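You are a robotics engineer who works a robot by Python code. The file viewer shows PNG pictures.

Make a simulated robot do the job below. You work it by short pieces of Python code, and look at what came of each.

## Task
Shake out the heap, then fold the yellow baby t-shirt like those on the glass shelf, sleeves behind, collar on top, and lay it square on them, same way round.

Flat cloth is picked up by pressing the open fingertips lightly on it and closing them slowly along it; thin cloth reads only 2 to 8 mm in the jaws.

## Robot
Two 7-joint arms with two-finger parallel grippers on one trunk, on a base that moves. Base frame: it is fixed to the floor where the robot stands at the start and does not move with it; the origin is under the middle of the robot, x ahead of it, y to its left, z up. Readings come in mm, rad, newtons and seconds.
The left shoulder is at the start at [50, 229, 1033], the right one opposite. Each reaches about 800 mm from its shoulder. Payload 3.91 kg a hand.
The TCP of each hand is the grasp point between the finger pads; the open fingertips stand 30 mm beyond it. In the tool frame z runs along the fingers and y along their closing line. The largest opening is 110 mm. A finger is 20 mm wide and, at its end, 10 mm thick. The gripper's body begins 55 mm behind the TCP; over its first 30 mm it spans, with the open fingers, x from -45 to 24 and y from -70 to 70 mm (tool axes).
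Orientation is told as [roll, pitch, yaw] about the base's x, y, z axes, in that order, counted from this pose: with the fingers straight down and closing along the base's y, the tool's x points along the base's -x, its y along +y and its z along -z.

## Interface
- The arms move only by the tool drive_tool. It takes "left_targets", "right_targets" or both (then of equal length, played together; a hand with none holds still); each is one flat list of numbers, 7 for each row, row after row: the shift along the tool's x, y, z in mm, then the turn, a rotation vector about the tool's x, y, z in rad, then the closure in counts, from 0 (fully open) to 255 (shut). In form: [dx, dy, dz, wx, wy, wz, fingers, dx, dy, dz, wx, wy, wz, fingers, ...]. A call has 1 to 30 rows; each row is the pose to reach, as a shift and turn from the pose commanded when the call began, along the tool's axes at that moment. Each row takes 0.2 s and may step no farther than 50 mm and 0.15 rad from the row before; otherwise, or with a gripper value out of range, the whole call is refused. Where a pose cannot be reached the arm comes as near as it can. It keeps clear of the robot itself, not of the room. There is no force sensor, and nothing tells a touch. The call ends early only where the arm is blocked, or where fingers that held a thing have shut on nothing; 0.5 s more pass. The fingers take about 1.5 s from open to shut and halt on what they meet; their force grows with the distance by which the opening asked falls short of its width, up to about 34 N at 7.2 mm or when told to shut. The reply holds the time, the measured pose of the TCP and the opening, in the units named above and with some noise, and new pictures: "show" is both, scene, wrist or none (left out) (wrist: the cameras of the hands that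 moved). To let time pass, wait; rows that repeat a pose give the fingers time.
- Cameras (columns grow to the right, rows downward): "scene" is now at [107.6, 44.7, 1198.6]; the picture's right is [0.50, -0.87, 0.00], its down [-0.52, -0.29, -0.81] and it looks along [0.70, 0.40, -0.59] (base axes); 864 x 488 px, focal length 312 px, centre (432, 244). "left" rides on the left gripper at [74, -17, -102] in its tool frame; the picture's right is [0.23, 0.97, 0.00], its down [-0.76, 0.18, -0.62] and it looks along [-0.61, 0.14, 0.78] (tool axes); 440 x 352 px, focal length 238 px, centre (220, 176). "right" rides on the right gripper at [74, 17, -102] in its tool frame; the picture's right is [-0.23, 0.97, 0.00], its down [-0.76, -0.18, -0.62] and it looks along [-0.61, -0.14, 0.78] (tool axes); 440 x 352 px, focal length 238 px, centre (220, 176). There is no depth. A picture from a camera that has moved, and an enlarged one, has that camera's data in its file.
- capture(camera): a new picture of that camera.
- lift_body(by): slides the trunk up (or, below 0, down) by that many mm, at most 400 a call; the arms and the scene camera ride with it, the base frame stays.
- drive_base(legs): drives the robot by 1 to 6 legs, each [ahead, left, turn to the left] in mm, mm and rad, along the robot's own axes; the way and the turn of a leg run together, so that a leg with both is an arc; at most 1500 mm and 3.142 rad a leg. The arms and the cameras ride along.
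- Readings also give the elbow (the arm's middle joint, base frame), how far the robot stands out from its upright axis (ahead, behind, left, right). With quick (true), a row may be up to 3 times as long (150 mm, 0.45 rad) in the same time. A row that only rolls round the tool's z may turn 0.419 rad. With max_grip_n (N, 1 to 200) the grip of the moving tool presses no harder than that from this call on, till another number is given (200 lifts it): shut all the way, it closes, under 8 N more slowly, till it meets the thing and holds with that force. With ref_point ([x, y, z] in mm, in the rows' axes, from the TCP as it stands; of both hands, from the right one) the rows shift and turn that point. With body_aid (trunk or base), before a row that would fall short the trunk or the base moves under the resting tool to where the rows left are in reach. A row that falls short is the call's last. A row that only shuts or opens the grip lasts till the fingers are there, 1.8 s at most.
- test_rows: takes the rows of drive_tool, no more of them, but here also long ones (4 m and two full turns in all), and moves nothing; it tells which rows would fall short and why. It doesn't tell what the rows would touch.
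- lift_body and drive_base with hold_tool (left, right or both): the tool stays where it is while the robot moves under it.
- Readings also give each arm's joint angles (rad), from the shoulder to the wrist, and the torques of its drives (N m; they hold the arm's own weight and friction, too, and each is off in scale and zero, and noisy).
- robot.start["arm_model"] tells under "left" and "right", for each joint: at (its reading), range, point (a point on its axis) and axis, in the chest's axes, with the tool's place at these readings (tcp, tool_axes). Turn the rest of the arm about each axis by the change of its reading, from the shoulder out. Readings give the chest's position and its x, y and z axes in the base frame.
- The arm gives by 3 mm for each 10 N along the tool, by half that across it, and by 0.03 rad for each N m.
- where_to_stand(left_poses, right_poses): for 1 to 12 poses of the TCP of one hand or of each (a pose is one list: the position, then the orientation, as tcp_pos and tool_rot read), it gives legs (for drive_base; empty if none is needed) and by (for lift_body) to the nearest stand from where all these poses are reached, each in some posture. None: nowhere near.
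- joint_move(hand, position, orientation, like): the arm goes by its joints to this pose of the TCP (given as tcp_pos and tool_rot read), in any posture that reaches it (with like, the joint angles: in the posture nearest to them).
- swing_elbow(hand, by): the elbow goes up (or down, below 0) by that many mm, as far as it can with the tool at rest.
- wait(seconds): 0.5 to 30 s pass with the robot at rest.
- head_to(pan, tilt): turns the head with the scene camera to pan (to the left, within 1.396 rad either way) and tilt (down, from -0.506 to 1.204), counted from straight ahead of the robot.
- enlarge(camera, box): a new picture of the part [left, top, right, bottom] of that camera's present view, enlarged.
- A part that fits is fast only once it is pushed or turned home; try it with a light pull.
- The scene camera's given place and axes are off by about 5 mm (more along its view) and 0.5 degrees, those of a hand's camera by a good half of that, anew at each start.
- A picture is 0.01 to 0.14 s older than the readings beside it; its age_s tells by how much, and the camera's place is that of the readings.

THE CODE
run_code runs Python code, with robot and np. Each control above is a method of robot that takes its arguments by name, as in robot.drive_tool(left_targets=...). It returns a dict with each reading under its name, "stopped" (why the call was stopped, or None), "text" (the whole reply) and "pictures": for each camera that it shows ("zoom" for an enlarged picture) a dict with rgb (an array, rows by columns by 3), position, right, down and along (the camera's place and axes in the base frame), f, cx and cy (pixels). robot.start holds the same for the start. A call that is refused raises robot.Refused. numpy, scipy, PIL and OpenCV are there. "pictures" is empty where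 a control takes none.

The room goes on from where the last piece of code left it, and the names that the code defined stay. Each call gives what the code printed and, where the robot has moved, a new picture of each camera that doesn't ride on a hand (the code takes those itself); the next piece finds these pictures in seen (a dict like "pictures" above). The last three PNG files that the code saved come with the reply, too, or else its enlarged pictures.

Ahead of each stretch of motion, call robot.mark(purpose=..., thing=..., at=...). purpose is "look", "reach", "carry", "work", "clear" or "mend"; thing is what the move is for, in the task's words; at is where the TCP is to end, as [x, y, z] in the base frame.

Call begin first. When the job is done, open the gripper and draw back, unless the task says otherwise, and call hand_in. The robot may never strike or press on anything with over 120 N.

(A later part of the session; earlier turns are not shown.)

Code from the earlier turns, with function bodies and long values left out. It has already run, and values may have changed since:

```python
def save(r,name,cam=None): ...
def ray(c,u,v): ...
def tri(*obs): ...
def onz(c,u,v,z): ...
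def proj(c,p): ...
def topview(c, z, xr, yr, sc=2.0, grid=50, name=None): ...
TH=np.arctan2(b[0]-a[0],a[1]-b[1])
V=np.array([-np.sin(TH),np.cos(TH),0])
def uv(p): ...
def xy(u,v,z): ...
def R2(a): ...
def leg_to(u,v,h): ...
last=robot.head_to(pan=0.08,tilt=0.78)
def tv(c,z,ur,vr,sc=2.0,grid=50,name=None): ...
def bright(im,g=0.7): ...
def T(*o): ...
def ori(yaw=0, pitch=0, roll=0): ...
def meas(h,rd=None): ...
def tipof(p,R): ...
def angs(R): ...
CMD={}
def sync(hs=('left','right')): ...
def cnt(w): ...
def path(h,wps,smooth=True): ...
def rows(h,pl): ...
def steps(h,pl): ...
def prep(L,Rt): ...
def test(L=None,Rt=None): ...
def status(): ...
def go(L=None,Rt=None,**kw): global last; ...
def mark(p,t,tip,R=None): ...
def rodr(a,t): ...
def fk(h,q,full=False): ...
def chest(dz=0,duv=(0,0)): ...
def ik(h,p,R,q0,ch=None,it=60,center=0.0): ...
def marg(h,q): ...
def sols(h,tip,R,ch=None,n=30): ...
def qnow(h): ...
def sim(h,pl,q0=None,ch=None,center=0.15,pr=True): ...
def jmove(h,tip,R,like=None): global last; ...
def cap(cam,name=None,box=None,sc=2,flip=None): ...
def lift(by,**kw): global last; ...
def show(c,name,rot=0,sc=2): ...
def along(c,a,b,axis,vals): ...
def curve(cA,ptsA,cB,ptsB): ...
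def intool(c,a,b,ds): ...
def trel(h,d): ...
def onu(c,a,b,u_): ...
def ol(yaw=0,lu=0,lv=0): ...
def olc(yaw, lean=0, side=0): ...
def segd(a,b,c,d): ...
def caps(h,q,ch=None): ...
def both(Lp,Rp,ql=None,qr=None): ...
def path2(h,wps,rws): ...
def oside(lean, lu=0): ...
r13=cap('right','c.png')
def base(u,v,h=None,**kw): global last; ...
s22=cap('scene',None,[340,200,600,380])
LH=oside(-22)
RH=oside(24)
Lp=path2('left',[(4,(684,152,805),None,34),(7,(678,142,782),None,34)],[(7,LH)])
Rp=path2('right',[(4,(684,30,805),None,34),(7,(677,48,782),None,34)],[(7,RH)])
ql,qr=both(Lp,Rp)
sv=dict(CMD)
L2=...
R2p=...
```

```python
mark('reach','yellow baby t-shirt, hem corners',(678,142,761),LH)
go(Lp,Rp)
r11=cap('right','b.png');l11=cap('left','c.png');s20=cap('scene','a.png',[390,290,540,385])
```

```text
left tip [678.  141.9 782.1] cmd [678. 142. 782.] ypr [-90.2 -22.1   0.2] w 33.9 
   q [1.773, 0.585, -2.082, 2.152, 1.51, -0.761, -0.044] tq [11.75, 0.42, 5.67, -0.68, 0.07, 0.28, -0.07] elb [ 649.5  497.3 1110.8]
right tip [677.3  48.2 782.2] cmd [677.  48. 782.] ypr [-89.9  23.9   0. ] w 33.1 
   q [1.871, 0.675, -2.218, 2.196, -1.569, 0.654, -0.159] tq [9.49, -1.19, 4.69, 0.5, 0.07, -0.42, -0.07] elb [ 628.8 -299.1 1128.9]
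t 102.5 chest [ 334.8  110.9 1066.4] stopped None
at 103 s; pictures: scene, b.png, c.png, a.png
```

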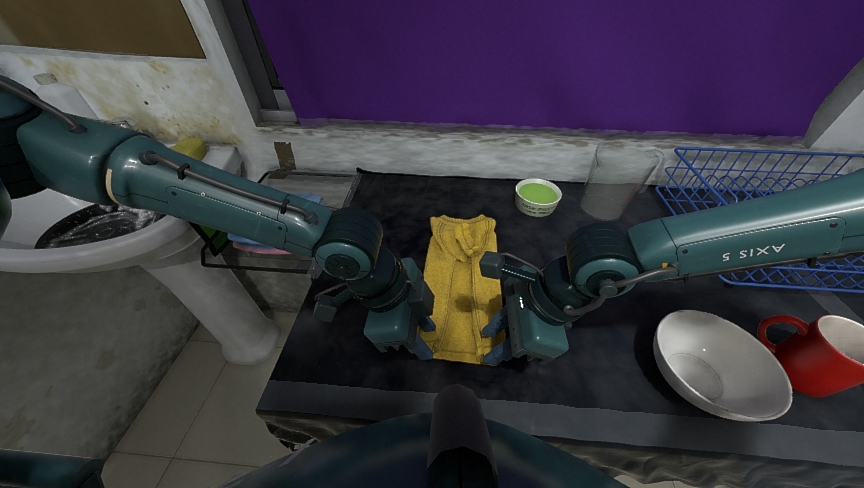

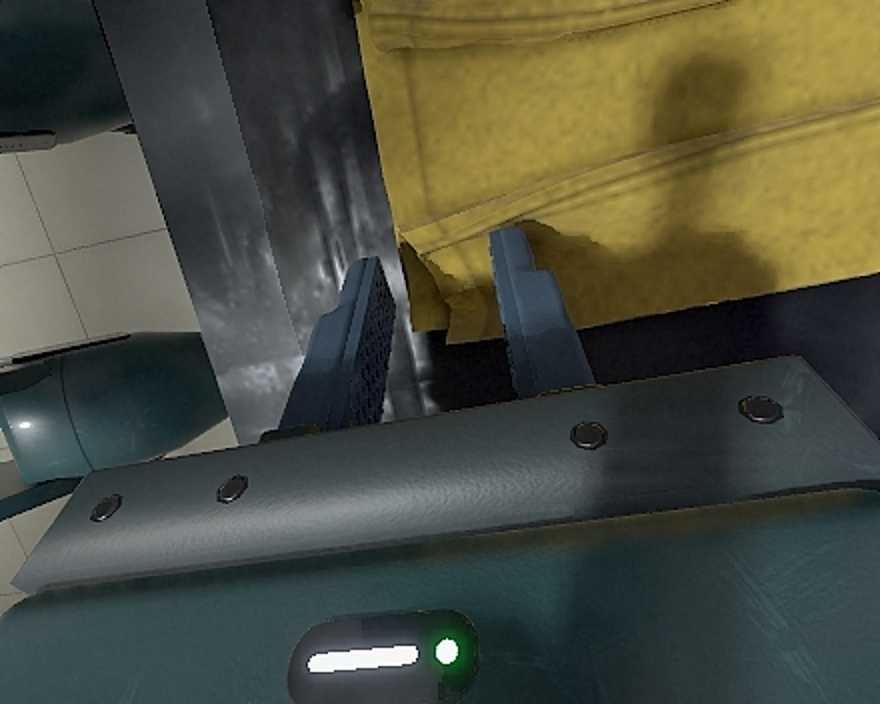

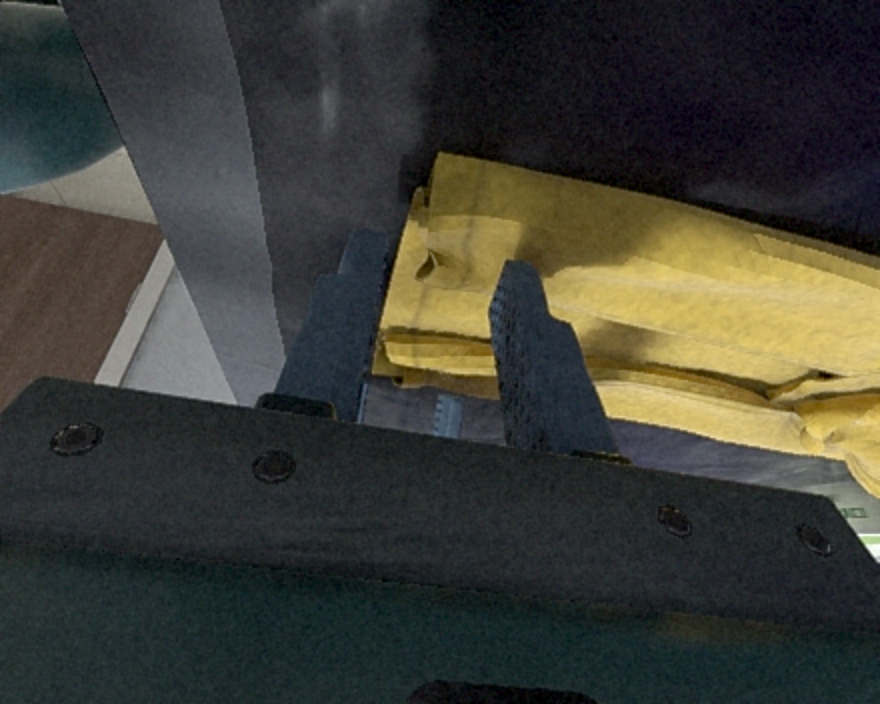

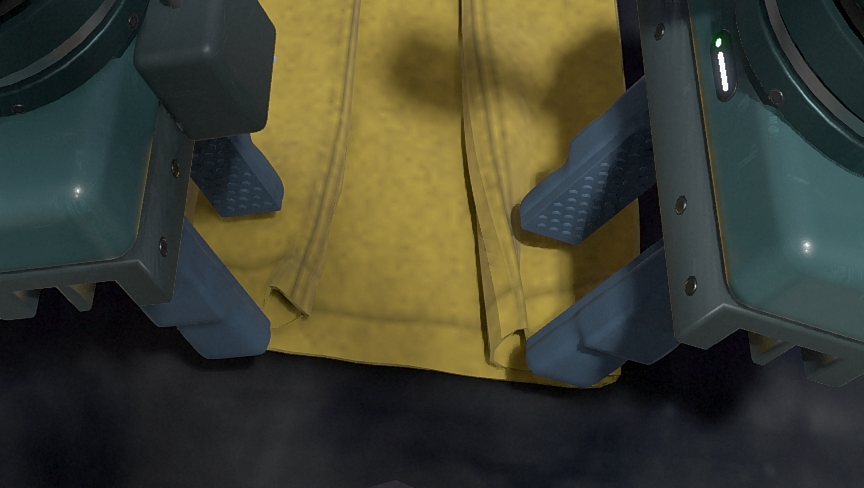

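```python
print([uv(onz(l11,a/2,b/2,762)) for a,b in ((437,154),(415,192))],[uv(onz(r11,a/2,b/2,762)) for a,b in ((412,330),(447,343))])
go(path('left',[(2,(679,141,769),None,None),(4,(679,141,761),None,None)]),path('right',[(2,(678,48,770),None,None),(4,(678,48,761.5),None,None)]))
r11=cap('right','b.png',[130,60,310,200]);l11=cap('left','c.png',[130,50,310,190])
```

```text
[array([669.3, 170.6, 762. ]), array([665.6, 155.3, 762. ])] [array([660.6,  30.5, 762. ]), array([672.3,  23.2, 762. ])]
left tip [678.9 140.8 761.3] cmd [679. 141. 761.] ypr [-90.2 -22.1   0.3] w 33.9 
   q [1.724, 0.565, -2.107, 2.124, 1.443, -0.733, -0.024] tq [11.1, -0.55, 5.29, -0.51, -0.08, 0.34, -0.01] elb [ 654.2  491.9 1098.1]
right tip [678.5  47.9 762. ] cmd [678.   48.  761.5] ypr [-89.9  23.8   0. ] w 33.1 
   q [1.775, 0.684, -2.187, 2.168, -1.653, 0.668, -0.143] tq [10.03, -0.47, 4.27, 1.21, 0.01, -0.35, -0.05] elb [ 632.3 -301.1 1106.9]
t 103.8 chest [ 334.7  111.  1067.4] stopped None
at 104 s; pictures: scene, b.png, c.png
```

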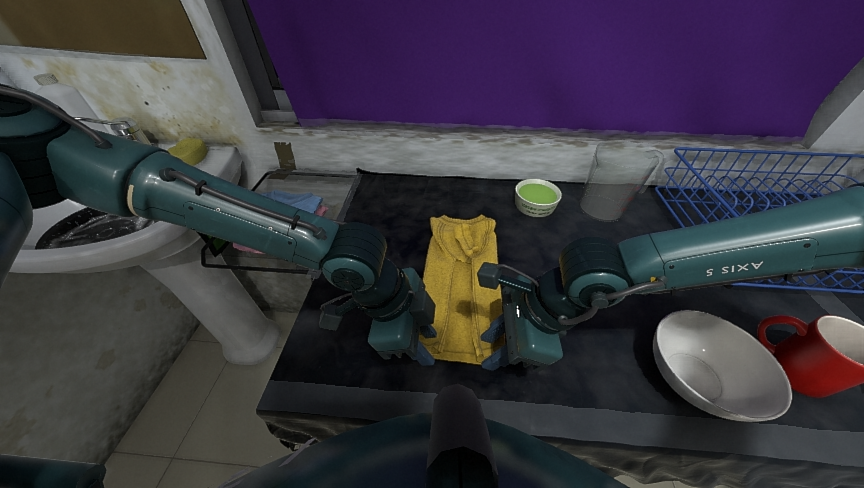

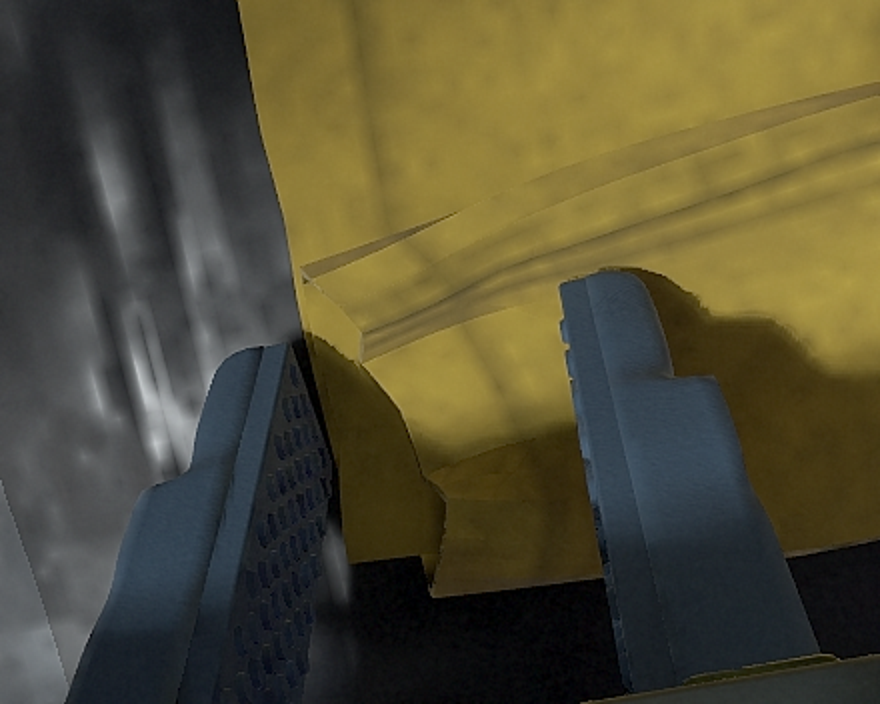

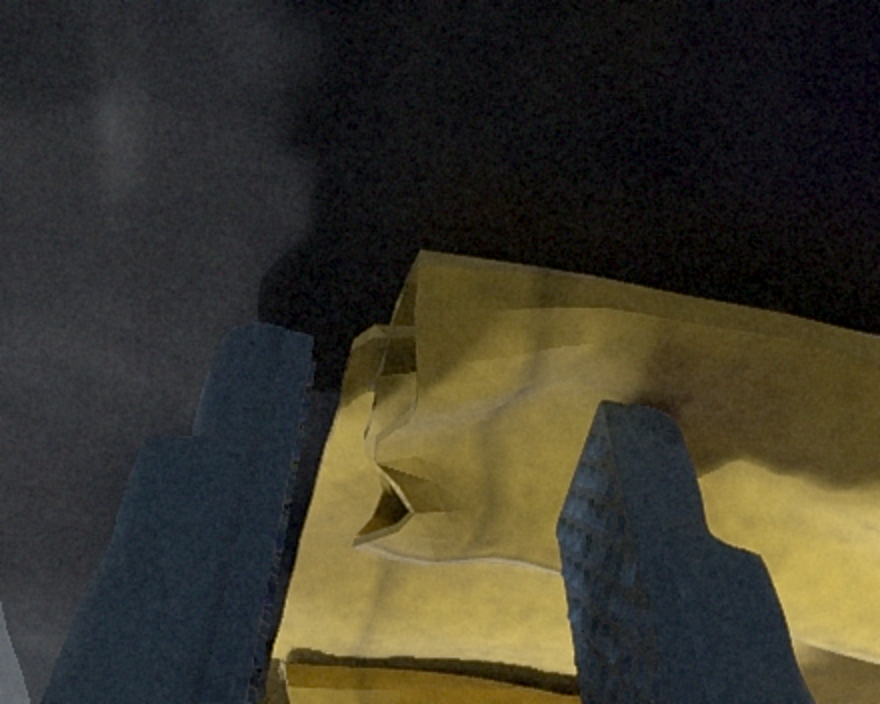

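```python
go(path('left',[(1,(679,141,758.5),None,34),(8,(690,141,758.5),None,0),(10,None,None,0)],smooth=False),path('right',[(1,(678,48,759),None,34),(8,(689,48,759),None,0),(10,None,None,0)],smooth=False))
r11=cap('right','b.png',[130,60,310,200]);l11=cap('left','c.png',[130,50,310,190]);s20=cap('scene','a.png',[390,290,540,385])
```

```text
left tip [689.9 140.5 759.8] cmd [690.  141.  758.5] ypr [-90.2 -22.1   0.4] w 4.7 
   q [1.716, 0.562, -2.1, 2.086, 1.477, -0.735, -0.07] tq [10.61, 0.42, 4.27, -0.94, -0.19, -0.02, -0.03] elb [ 655.2  490.6 1097. ]
right tip [689.1  48.8 761.2] cmd [689.  48. 759.] ypr [-89.8  24.3   0.2] w 5.1 
   q [1.763, 0.682, -2.175, 2.129, -1.614, 0.665, -0.199] tq [8.48, -1.17, 3.77, -0.03, -0.05, -0.19, -0.13] elb [ 633.7 -300.6 1104. ]
t 105.8 chest [ 334.2  111.  1067.4] stopped None
at 106 s; pictures: scene, b.png, c.png, a.png
```

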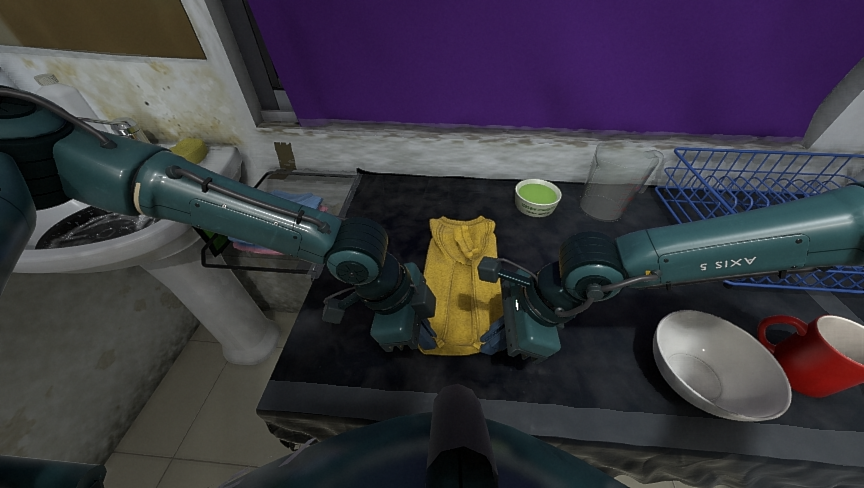

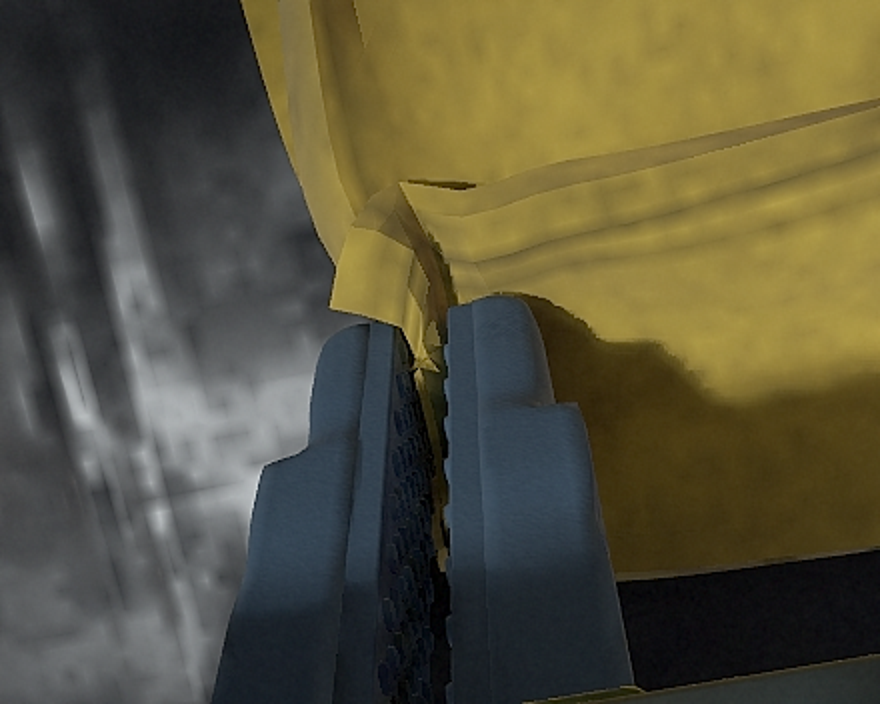

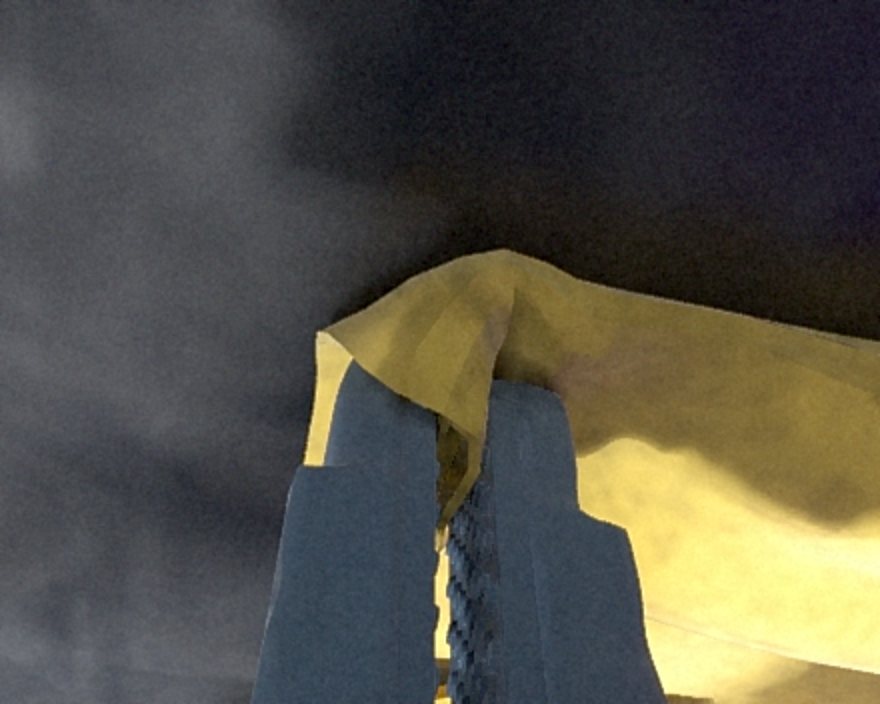

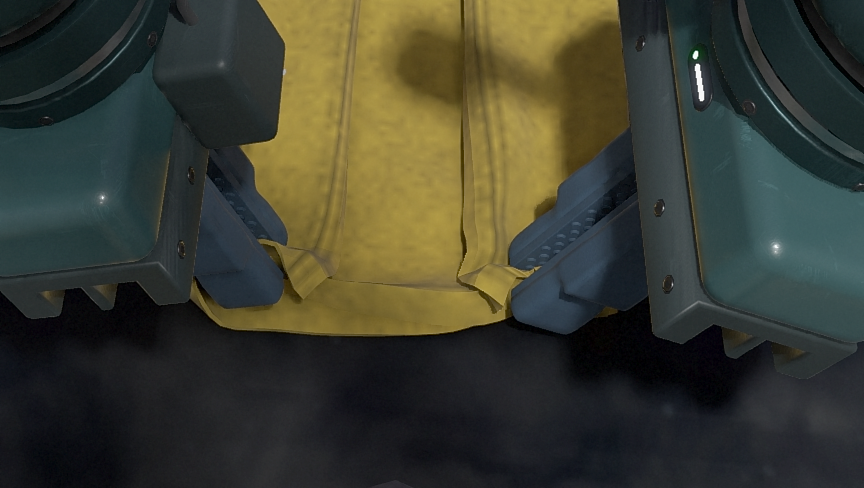

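```python
mark('work','yellow baby t-shirt, fold hem up to the collar',(965,141,792),oside(-22,10))
go(path('left',[(2,(694,141,778),None,0),(6,(725,141,825),None,0)]),path('right',[(2,(693,48,778),None,0),(6,(724,48,825),None,0)]))
r11=cap('right','b.png');l11=cap('left','c.png');s20=cap('scene','a.png',[385,240,545,345])
```

```text
left tip [725.3 141.7 824.3] cmd [725. 141. 825.] ypr [-89.9 -22.    0.3] w 4.7 
   q [1.822, 0.59, -1.991, 2.011, 1.744, -0.857, -0.255] tq [11.85, 0.32, 6.09, -1.08, 0.05, 0.35, -0.08] elb [ 646.3  496.8 1125.8]
right tip [724.1  48.4 825.5] cmd [724.  48. 825.] ypr [-89.8  24.2  -0. ] w 5.1 
   q [1.859, 0.709, -2.049, 2.054, -1.342, 0.817, -0.38] tq [9.99, -0.81, 5.11, 0.0, 0.12, -0.41, -0.06] elb [ 623.9 -306.  1129.3]
t 108.0 chest [ 334.9  111.1 1067.5] stopped None
at 108 s; pictures: scene, b.png, c.png, a.png
```

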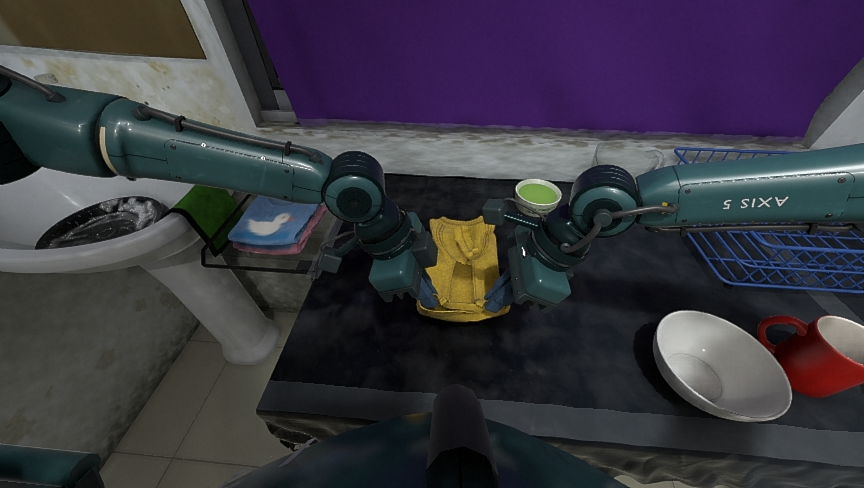

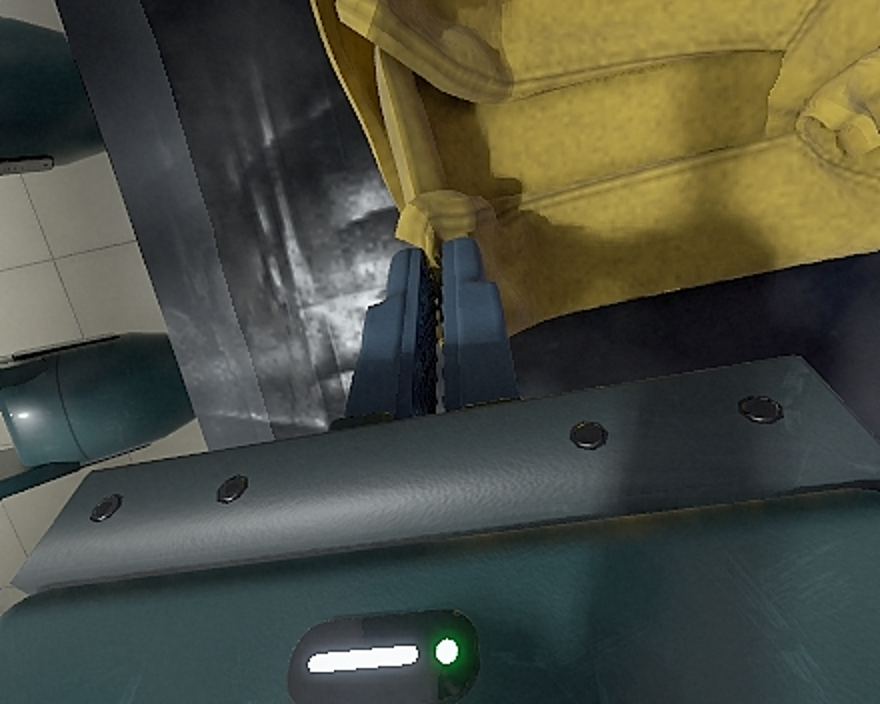

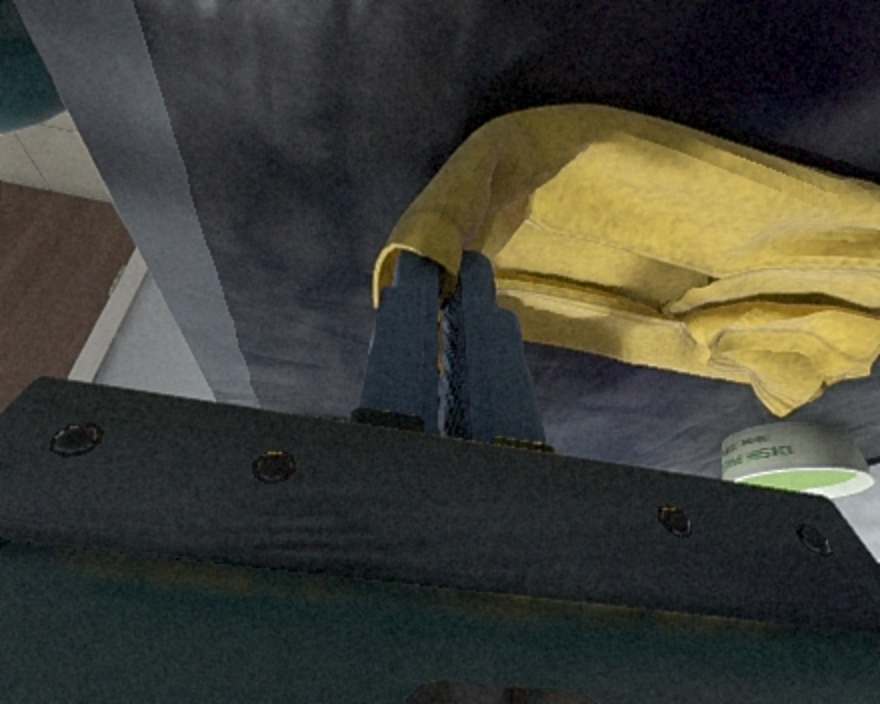

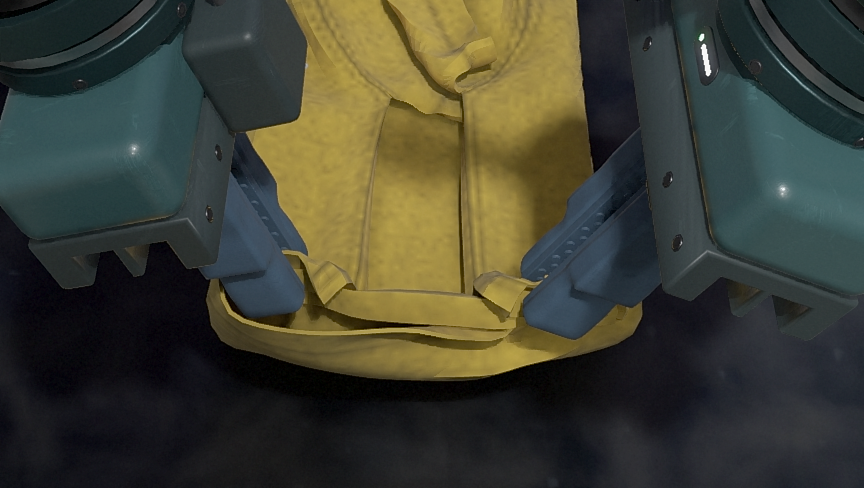

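```python
arc=[(3,772,862),(6,830,876),(9,890,862),(12,940,826),(15,962,797)]
L2=path2('left',[(t,(u_,141,z),None,0) for t,u_,z in arc],[(9,LH),(15,oside(-22,6))])
R2p=path2('right',[(t,(u_+1,48,z),None,0) for t,u_,z in arc],[(9,RH),(15,oside(24,6))])
test(L2,R2p);both(L2,R2p)
go(L2,R2p)
r11=cap('right','b.png');l11=cap('left','c.png');s20=cap('scene','a.png',[390,185,540,300])
```

```text
{'left': (np.float64(21.9), 0.017), 'right': (np.float64(21.9), 0.017)}
every row is in reach
gaps [57, 57, 57, 57, 57, 57, 57, 57, 57, 57, 57, 57, 57, 57, 57] err 0.0 marg 0.51 [ 1.48  0.21 -1.65  0.85  1.84 -1.14 -1.02] [ 1.5   0.3  -1.7   0.9  -1.21  1.11 -1.1 ]
left tip [962.7 141.7 797.3] cmd [962. 141. 797.] ypr [-92.4 -21.8   6.4] w 4.7 
   q [1.546, 0.201, -1.798, 0.845, 1.986, -1.086, -1.051] tq [17.46, 0.46, 5.2, -1.46, 0.23, 0.14, -0.06] elb [ 692.6  382.2 1054.1]
right tip [963.1  47.8 797.5] cmd [963.  48. 797.] ypr [-87.4  23.8   6.7] w 5.1 
   q [1.567, 0.295, -1.852, 0.906, -1.065, 1.045, -1.121] tq [15.34, 0.18, 4.45, -0.96, 0.34, -0.36, -0.06] elb [ 687.6 -189.1 1060. ]
t 112.1 chest [ 334.6  110.9 1066.7] stopped None
at 112 s; pictures: scene, b.png, c.png, a.png
```

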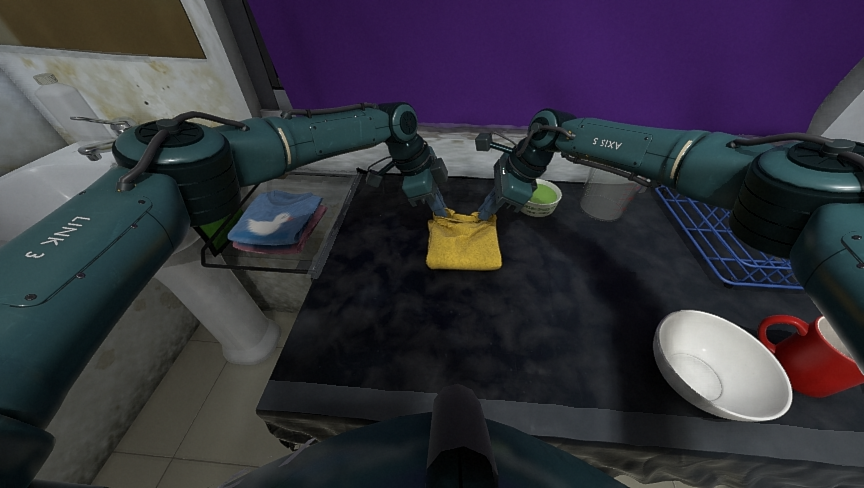

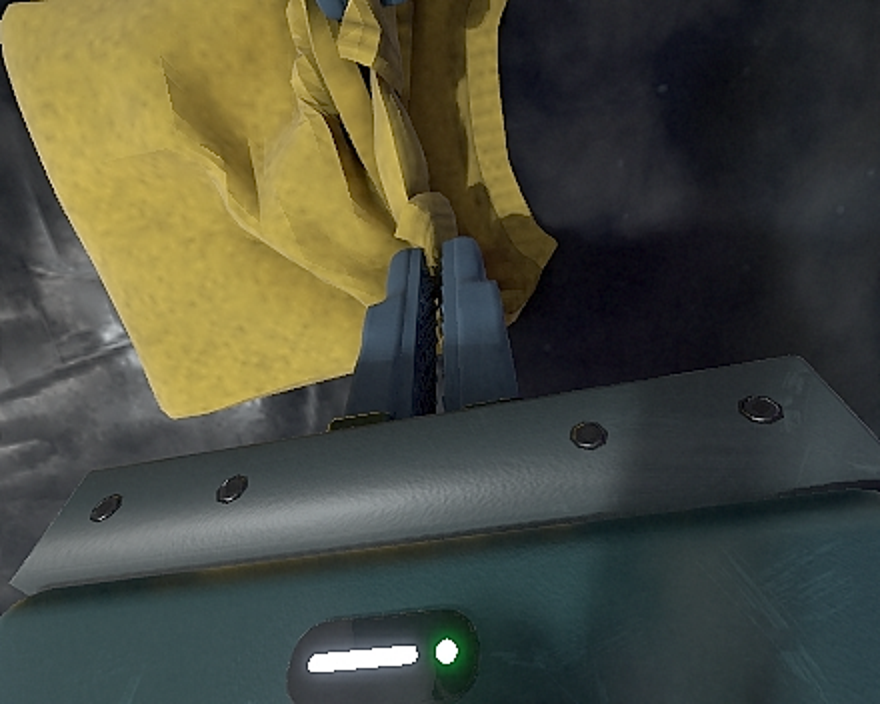

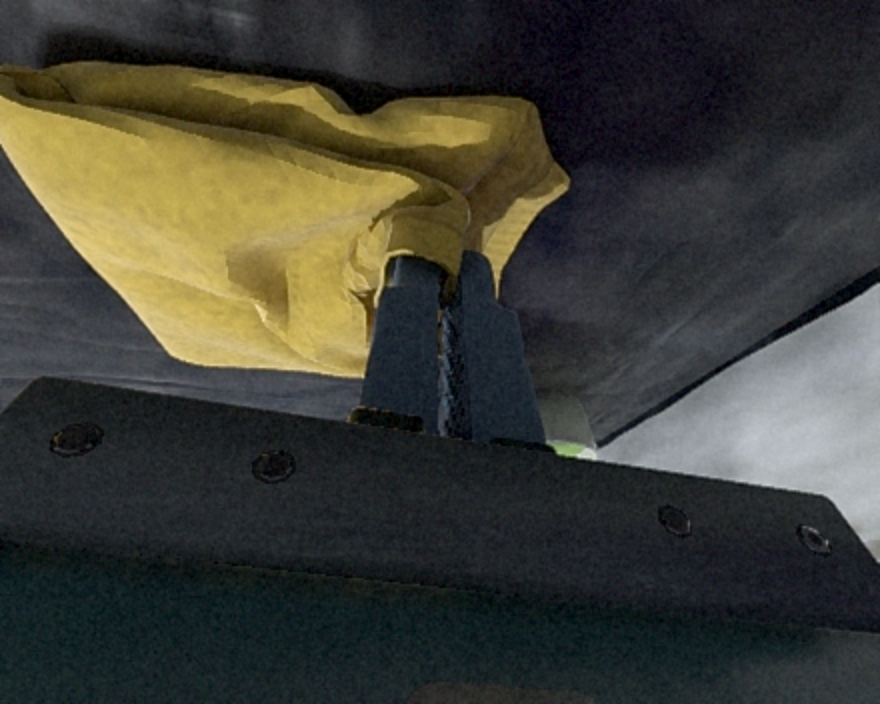

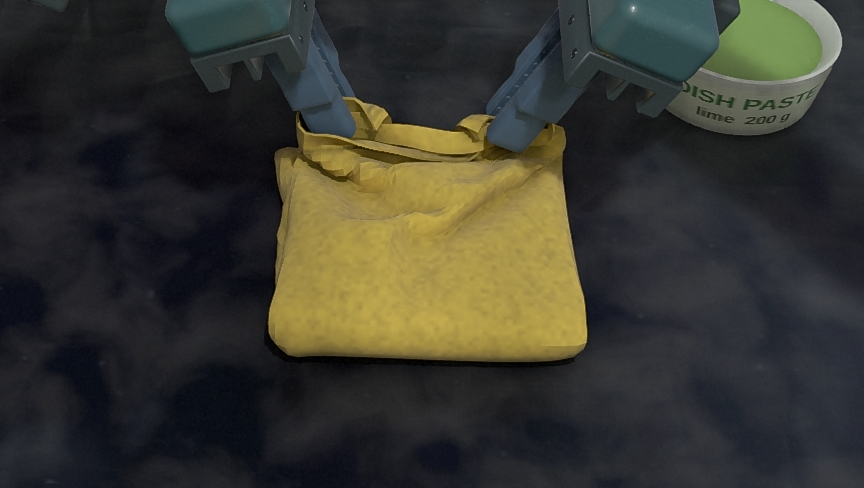

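```python
print('fold',[uv(onz(s20,a,b,768)) for a,b in ((285,348),(430,353),(575,352))],[uv(onz(r11,a/2,b/2,772)) for a,b in ((5,45),(90,240),(170,415))])
print('collar',[uv(onz(r11,a/2,b/2,764)) for a,b in ((557,245),(500,100),(520,315))],[uv(onz(l11,a/2,b/2,764)) for a,b in ((570,183),(530,100))])
_=tv(s20,778,(800,1030),(-10,200),4,25,'a.png')
```

```text
fold [array([840.3, 154. , 768. ]), array([842.9,  88.8, 768. ]), array([848.8,  23.8, 768. ])] [array([838.9, 150.8, 772. ]), array([842.3,  86.3, 772. ]), array([847.4,  16.6, 772. ])]
collar [array([1008.6,   48.5,  764. ]), array([996.5, 102.5, 764. ]), array([990.3,  24.9, 764. ])] [array([1004. ,  158.1,  764. ]), array([979.7, 183.2, 764. ])]
at 112 s; pictures: a.png
```

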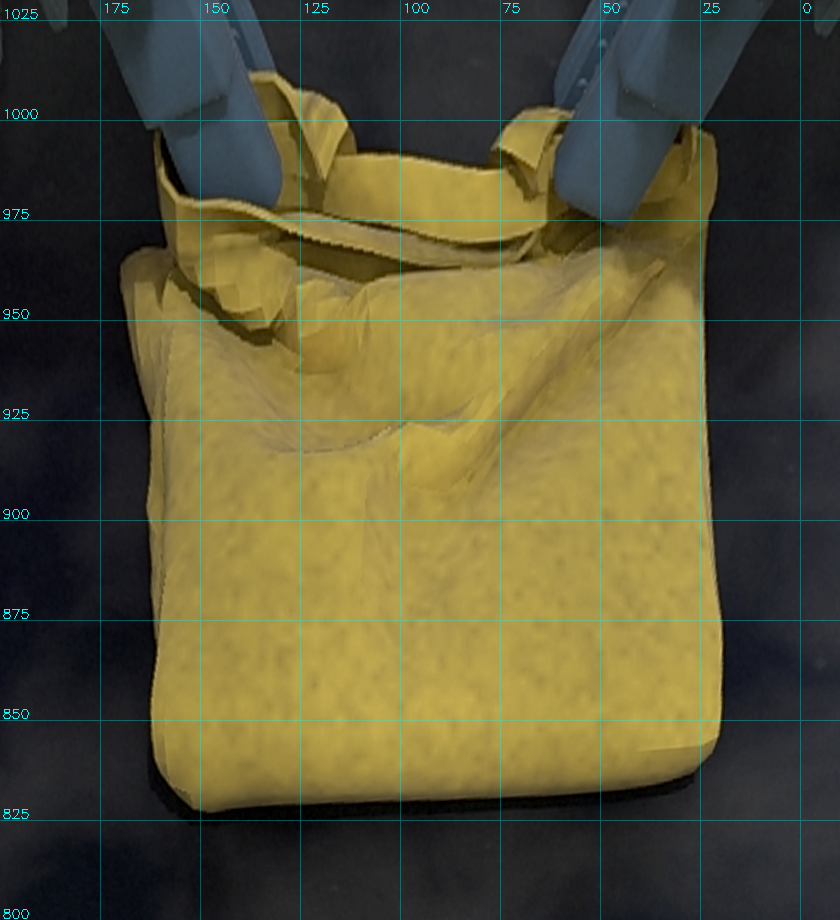

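```python
mark('clear','yellow baby t-shirt, half fold',(960,230,880),oside(-22,10))
L2=path2('left',[(2,(964,143,790),None,0),(5,(977,143,790),None,24),(8,(1004,144,789),None,26),(10,(1008,150,815),None,26),(16,(930,250,890),None,40)],[(2,oside(-22,6)),(8,oside(-22,15)),(10,oside(-22,15)),(16,oside(-15,8))])
R2p=path2('right',[(2,(966,46,790),None,0),(5,(979,46,790),None,24),(8,(1006,45,789),None,26),(10,(1010,42,815),None,26),(16,(930,-30,900),None,70)],[(2,oside(24,6)),(8,oside(24,15)),(10,oside(24,15)),(16,oside(10,5))])
test(L2,R2p);both(L2,R2p)
go(L2,R2p)
s23=cap('scene','a.png',[405,195,525,285]);_=tv(s23,778,(800,1030),(-10,200),4,25,'b.png');l13=cap('left','c.png')
```

```text
{'left': (np.float64(35.5), 0.029), 'right': (np.float64(32.3), 0.05)}
every row is in reach
gaps [59, 60, 60, 60, 60, 61, 61, 62, 65, 71, 73, 83, 100, 124, 154, 190] err 0.0 marg 0.56 [ 1.67  0.55 -1.63  1.25  1.77 -1.32 -0.9 ] [ 1.77  0.47 -1.76  1.17 -1.29  1.37 -0.91]
left tip [930.4 250.7 890. ] cmd [930. 250. 890.] ypr [-92.1 -15.1   8.2] w 40.6 
   q [1.815, 0.527, -1.888, 1.25, 1.965, -1.189, -0.946] tq [15.37, -0.94, 6.16, -2.48, 0.1, 0.18, -0.08] elb [ 655.1  479.3 1129.1]
right tip [930.1 -29.7 900.1] cmd [930. -30. 900.] ypr [-89.   10.3   5. ] w 70.2 
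   q [1.876, 0.442, -1.972, 1.168, -1.114, 1.269, -0.953] tq [14.18, -1.26, 5.11, -1.85, 0.12, -0.27, -0.07] elb [ 661.6 -234.2 1147. ]
t 116.5 chest [ 334.7  111.  1067.7] stopped None
at 117 s; pictures: scene, a.png, b.png, c.png
```

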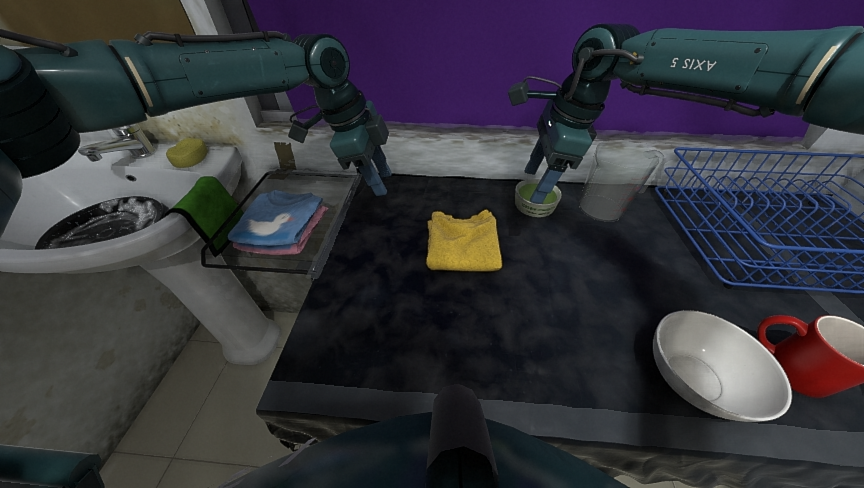

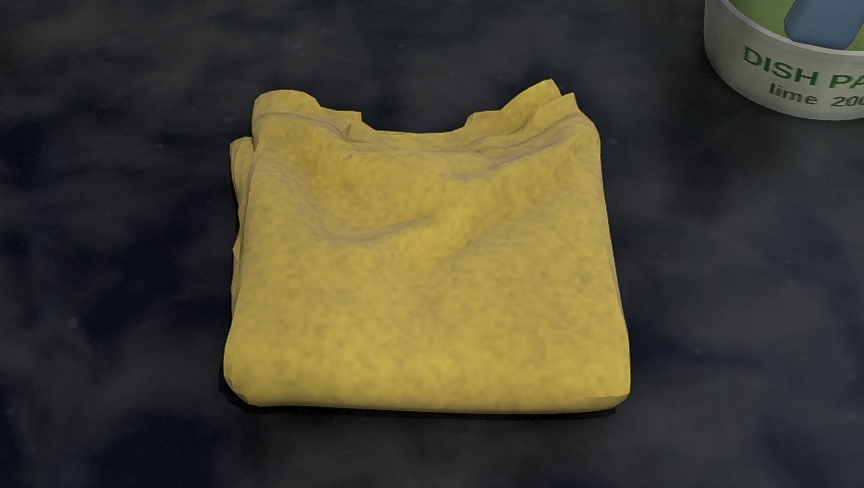

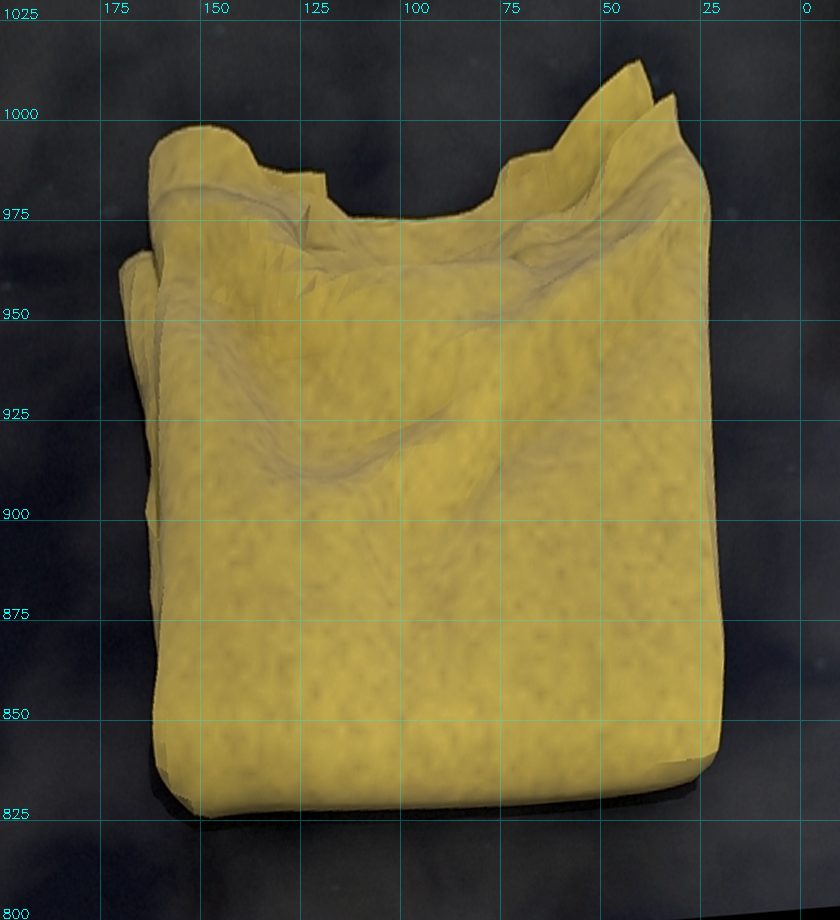

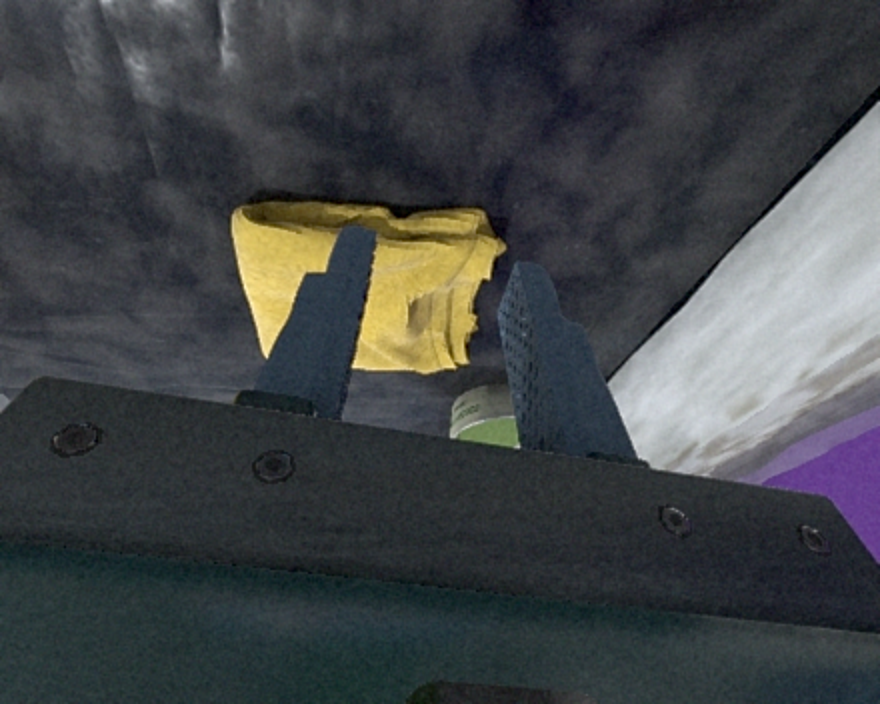

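```python
l14=cap('left','a.png',[105,85,265,200]);r14=cap('right','b.png');s24=cap('scene','c.png',[185,160,345,285])
```

```text
at 117 s; pictures: a.png, b.png, c.png
```

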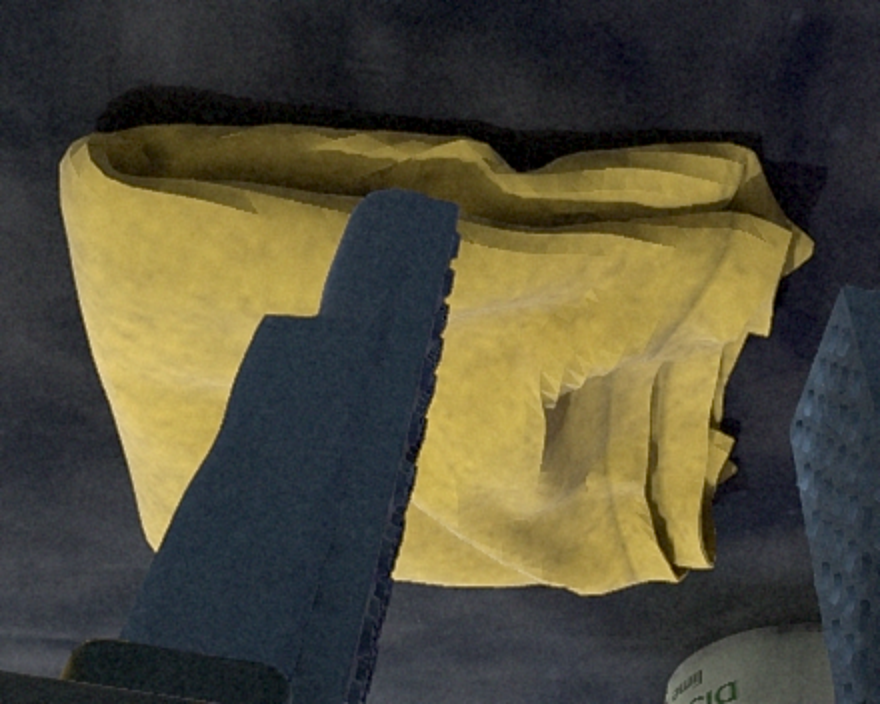

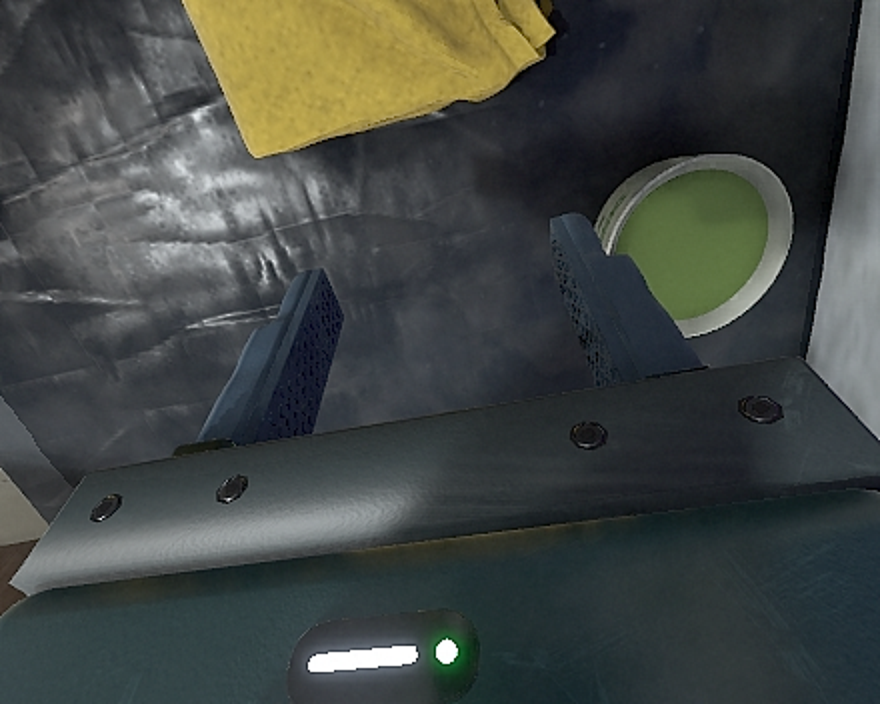

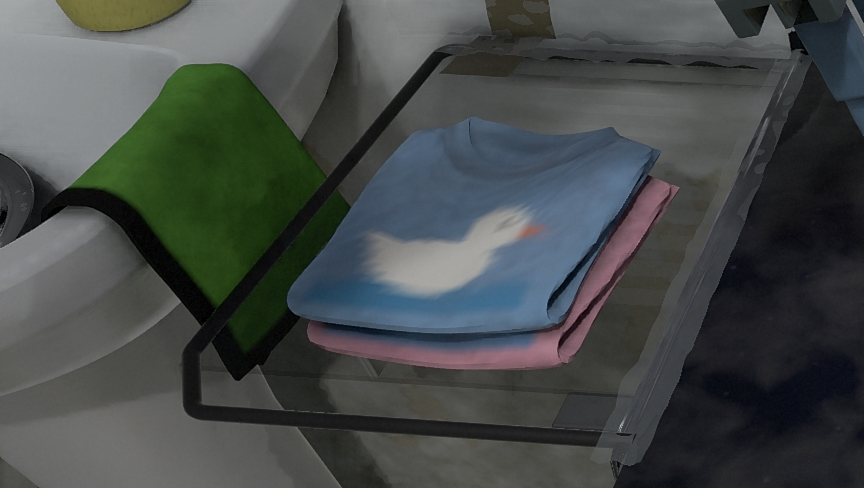

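```python
Rp=path2('right',[(7,(914,70,860),None,80),(12,(912,92,800),None,80),(15,(912,92,772),None,80)],[(12,ori(-5)),(15,ori(-5))])
Lp=path2('left',[(10,(860,320,890),None,36),(15,None,None,36)],[(10,oside(-20)),(15,oside(-20))])
test(Lp,Rp);ql,qr=both(Lp,Rp)
sv=dict(CMD);CMD['left']=Lp[-1][:2];CMD['right']=Rp[-1][:2]
R2p=path2('right',[(24,(840,110,768),None,80)],[(12,ori(-95)),(24,ori(-185))])
both([Lp[-1]]*24,R2p,ql,qr);CMD.update(sv)
```

```text
{'left': (np.float64(16.0), 0.016), 'right': (np.float64(20.1), 0.124)}
every row is in reach
gaps [179, 171, 164, 158, 155, 154, 156, 158, 161, 160, 153, 145, 144, 144, 145] err 0.0 marg 0.43 [ 1.71  0.83 -1.69  1.47  1.95 -1.36 -0.97] [ 1.53  0.03 -1.81  0.85 -1.44  1.37 -2.24]
gaps [147, 148, 139, 131, 124, 118, 113, 110, 109, 109, 111, 114, 118, 124, 130, 138, 145, 140, 134, 129, 125, 121, 118, 116] err 0.0 marg 0.44 [ 1.67  0.84 -1.63  1.47  1.92 -1.39 -0.96] [ 1.53  0.15 -1.78  1.27 -1.54  1.35  1.21]
at 117 s; pictures: scene
```

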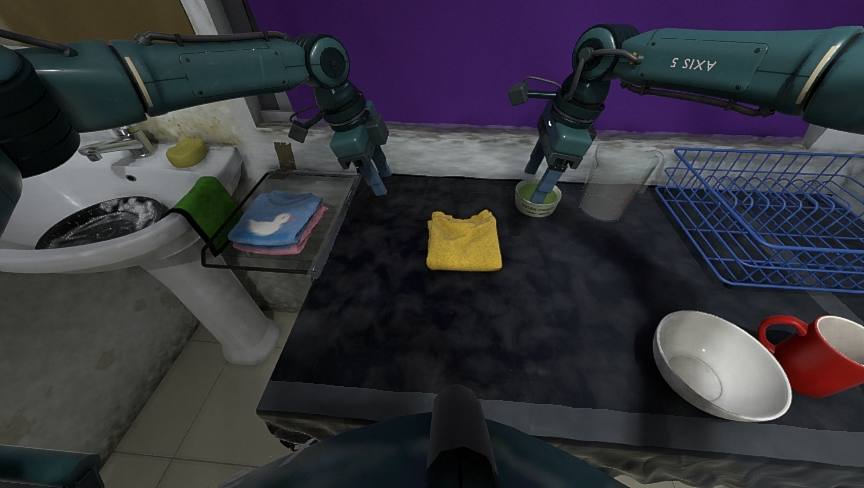

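```python
mark('reach','yellow baby t-shirt, folded, to spin it round',(912,92,768),ori(-5))
go(Lp,Rp)
r11=cap('right','b.png');l11=cap('left','c.png',[100,60,300,220]);s20=cap('scene','a.png',[400,190,530,285])
```

```text
left tip [860.6 320.7 889.6] cmd [860. 320. 890.] ypr [-89.9 -20.1   0.3] w 37.4 
   q [1.84, 0.817, -1.883, 1.473, 2.058, -1.278, -1.009] tq [13.8, -1.52, 6.62, -1.93, 0.25, 0.11, -0.07] elb [ 603.8  553.1 1120. ]
right tip [912.3  92.8 772.4] cmd [912.  92. 772.] ypr [-5.1  0.2 -0.1] w 80.3 
   q [1.58, 0.009, -1.92, 0.838, -1.325, 1.323, -2.257] tq [14.41, -0.67, 3.67, -1.54, 0.0, -0.12, -0.07] elb [ 695.1 -102.4 1062. ]
t 119.9 chest [ 334.8  111.1 1066.4] stopped None
at 120 s; pictures: scene, b.png, c.png, a.png
```

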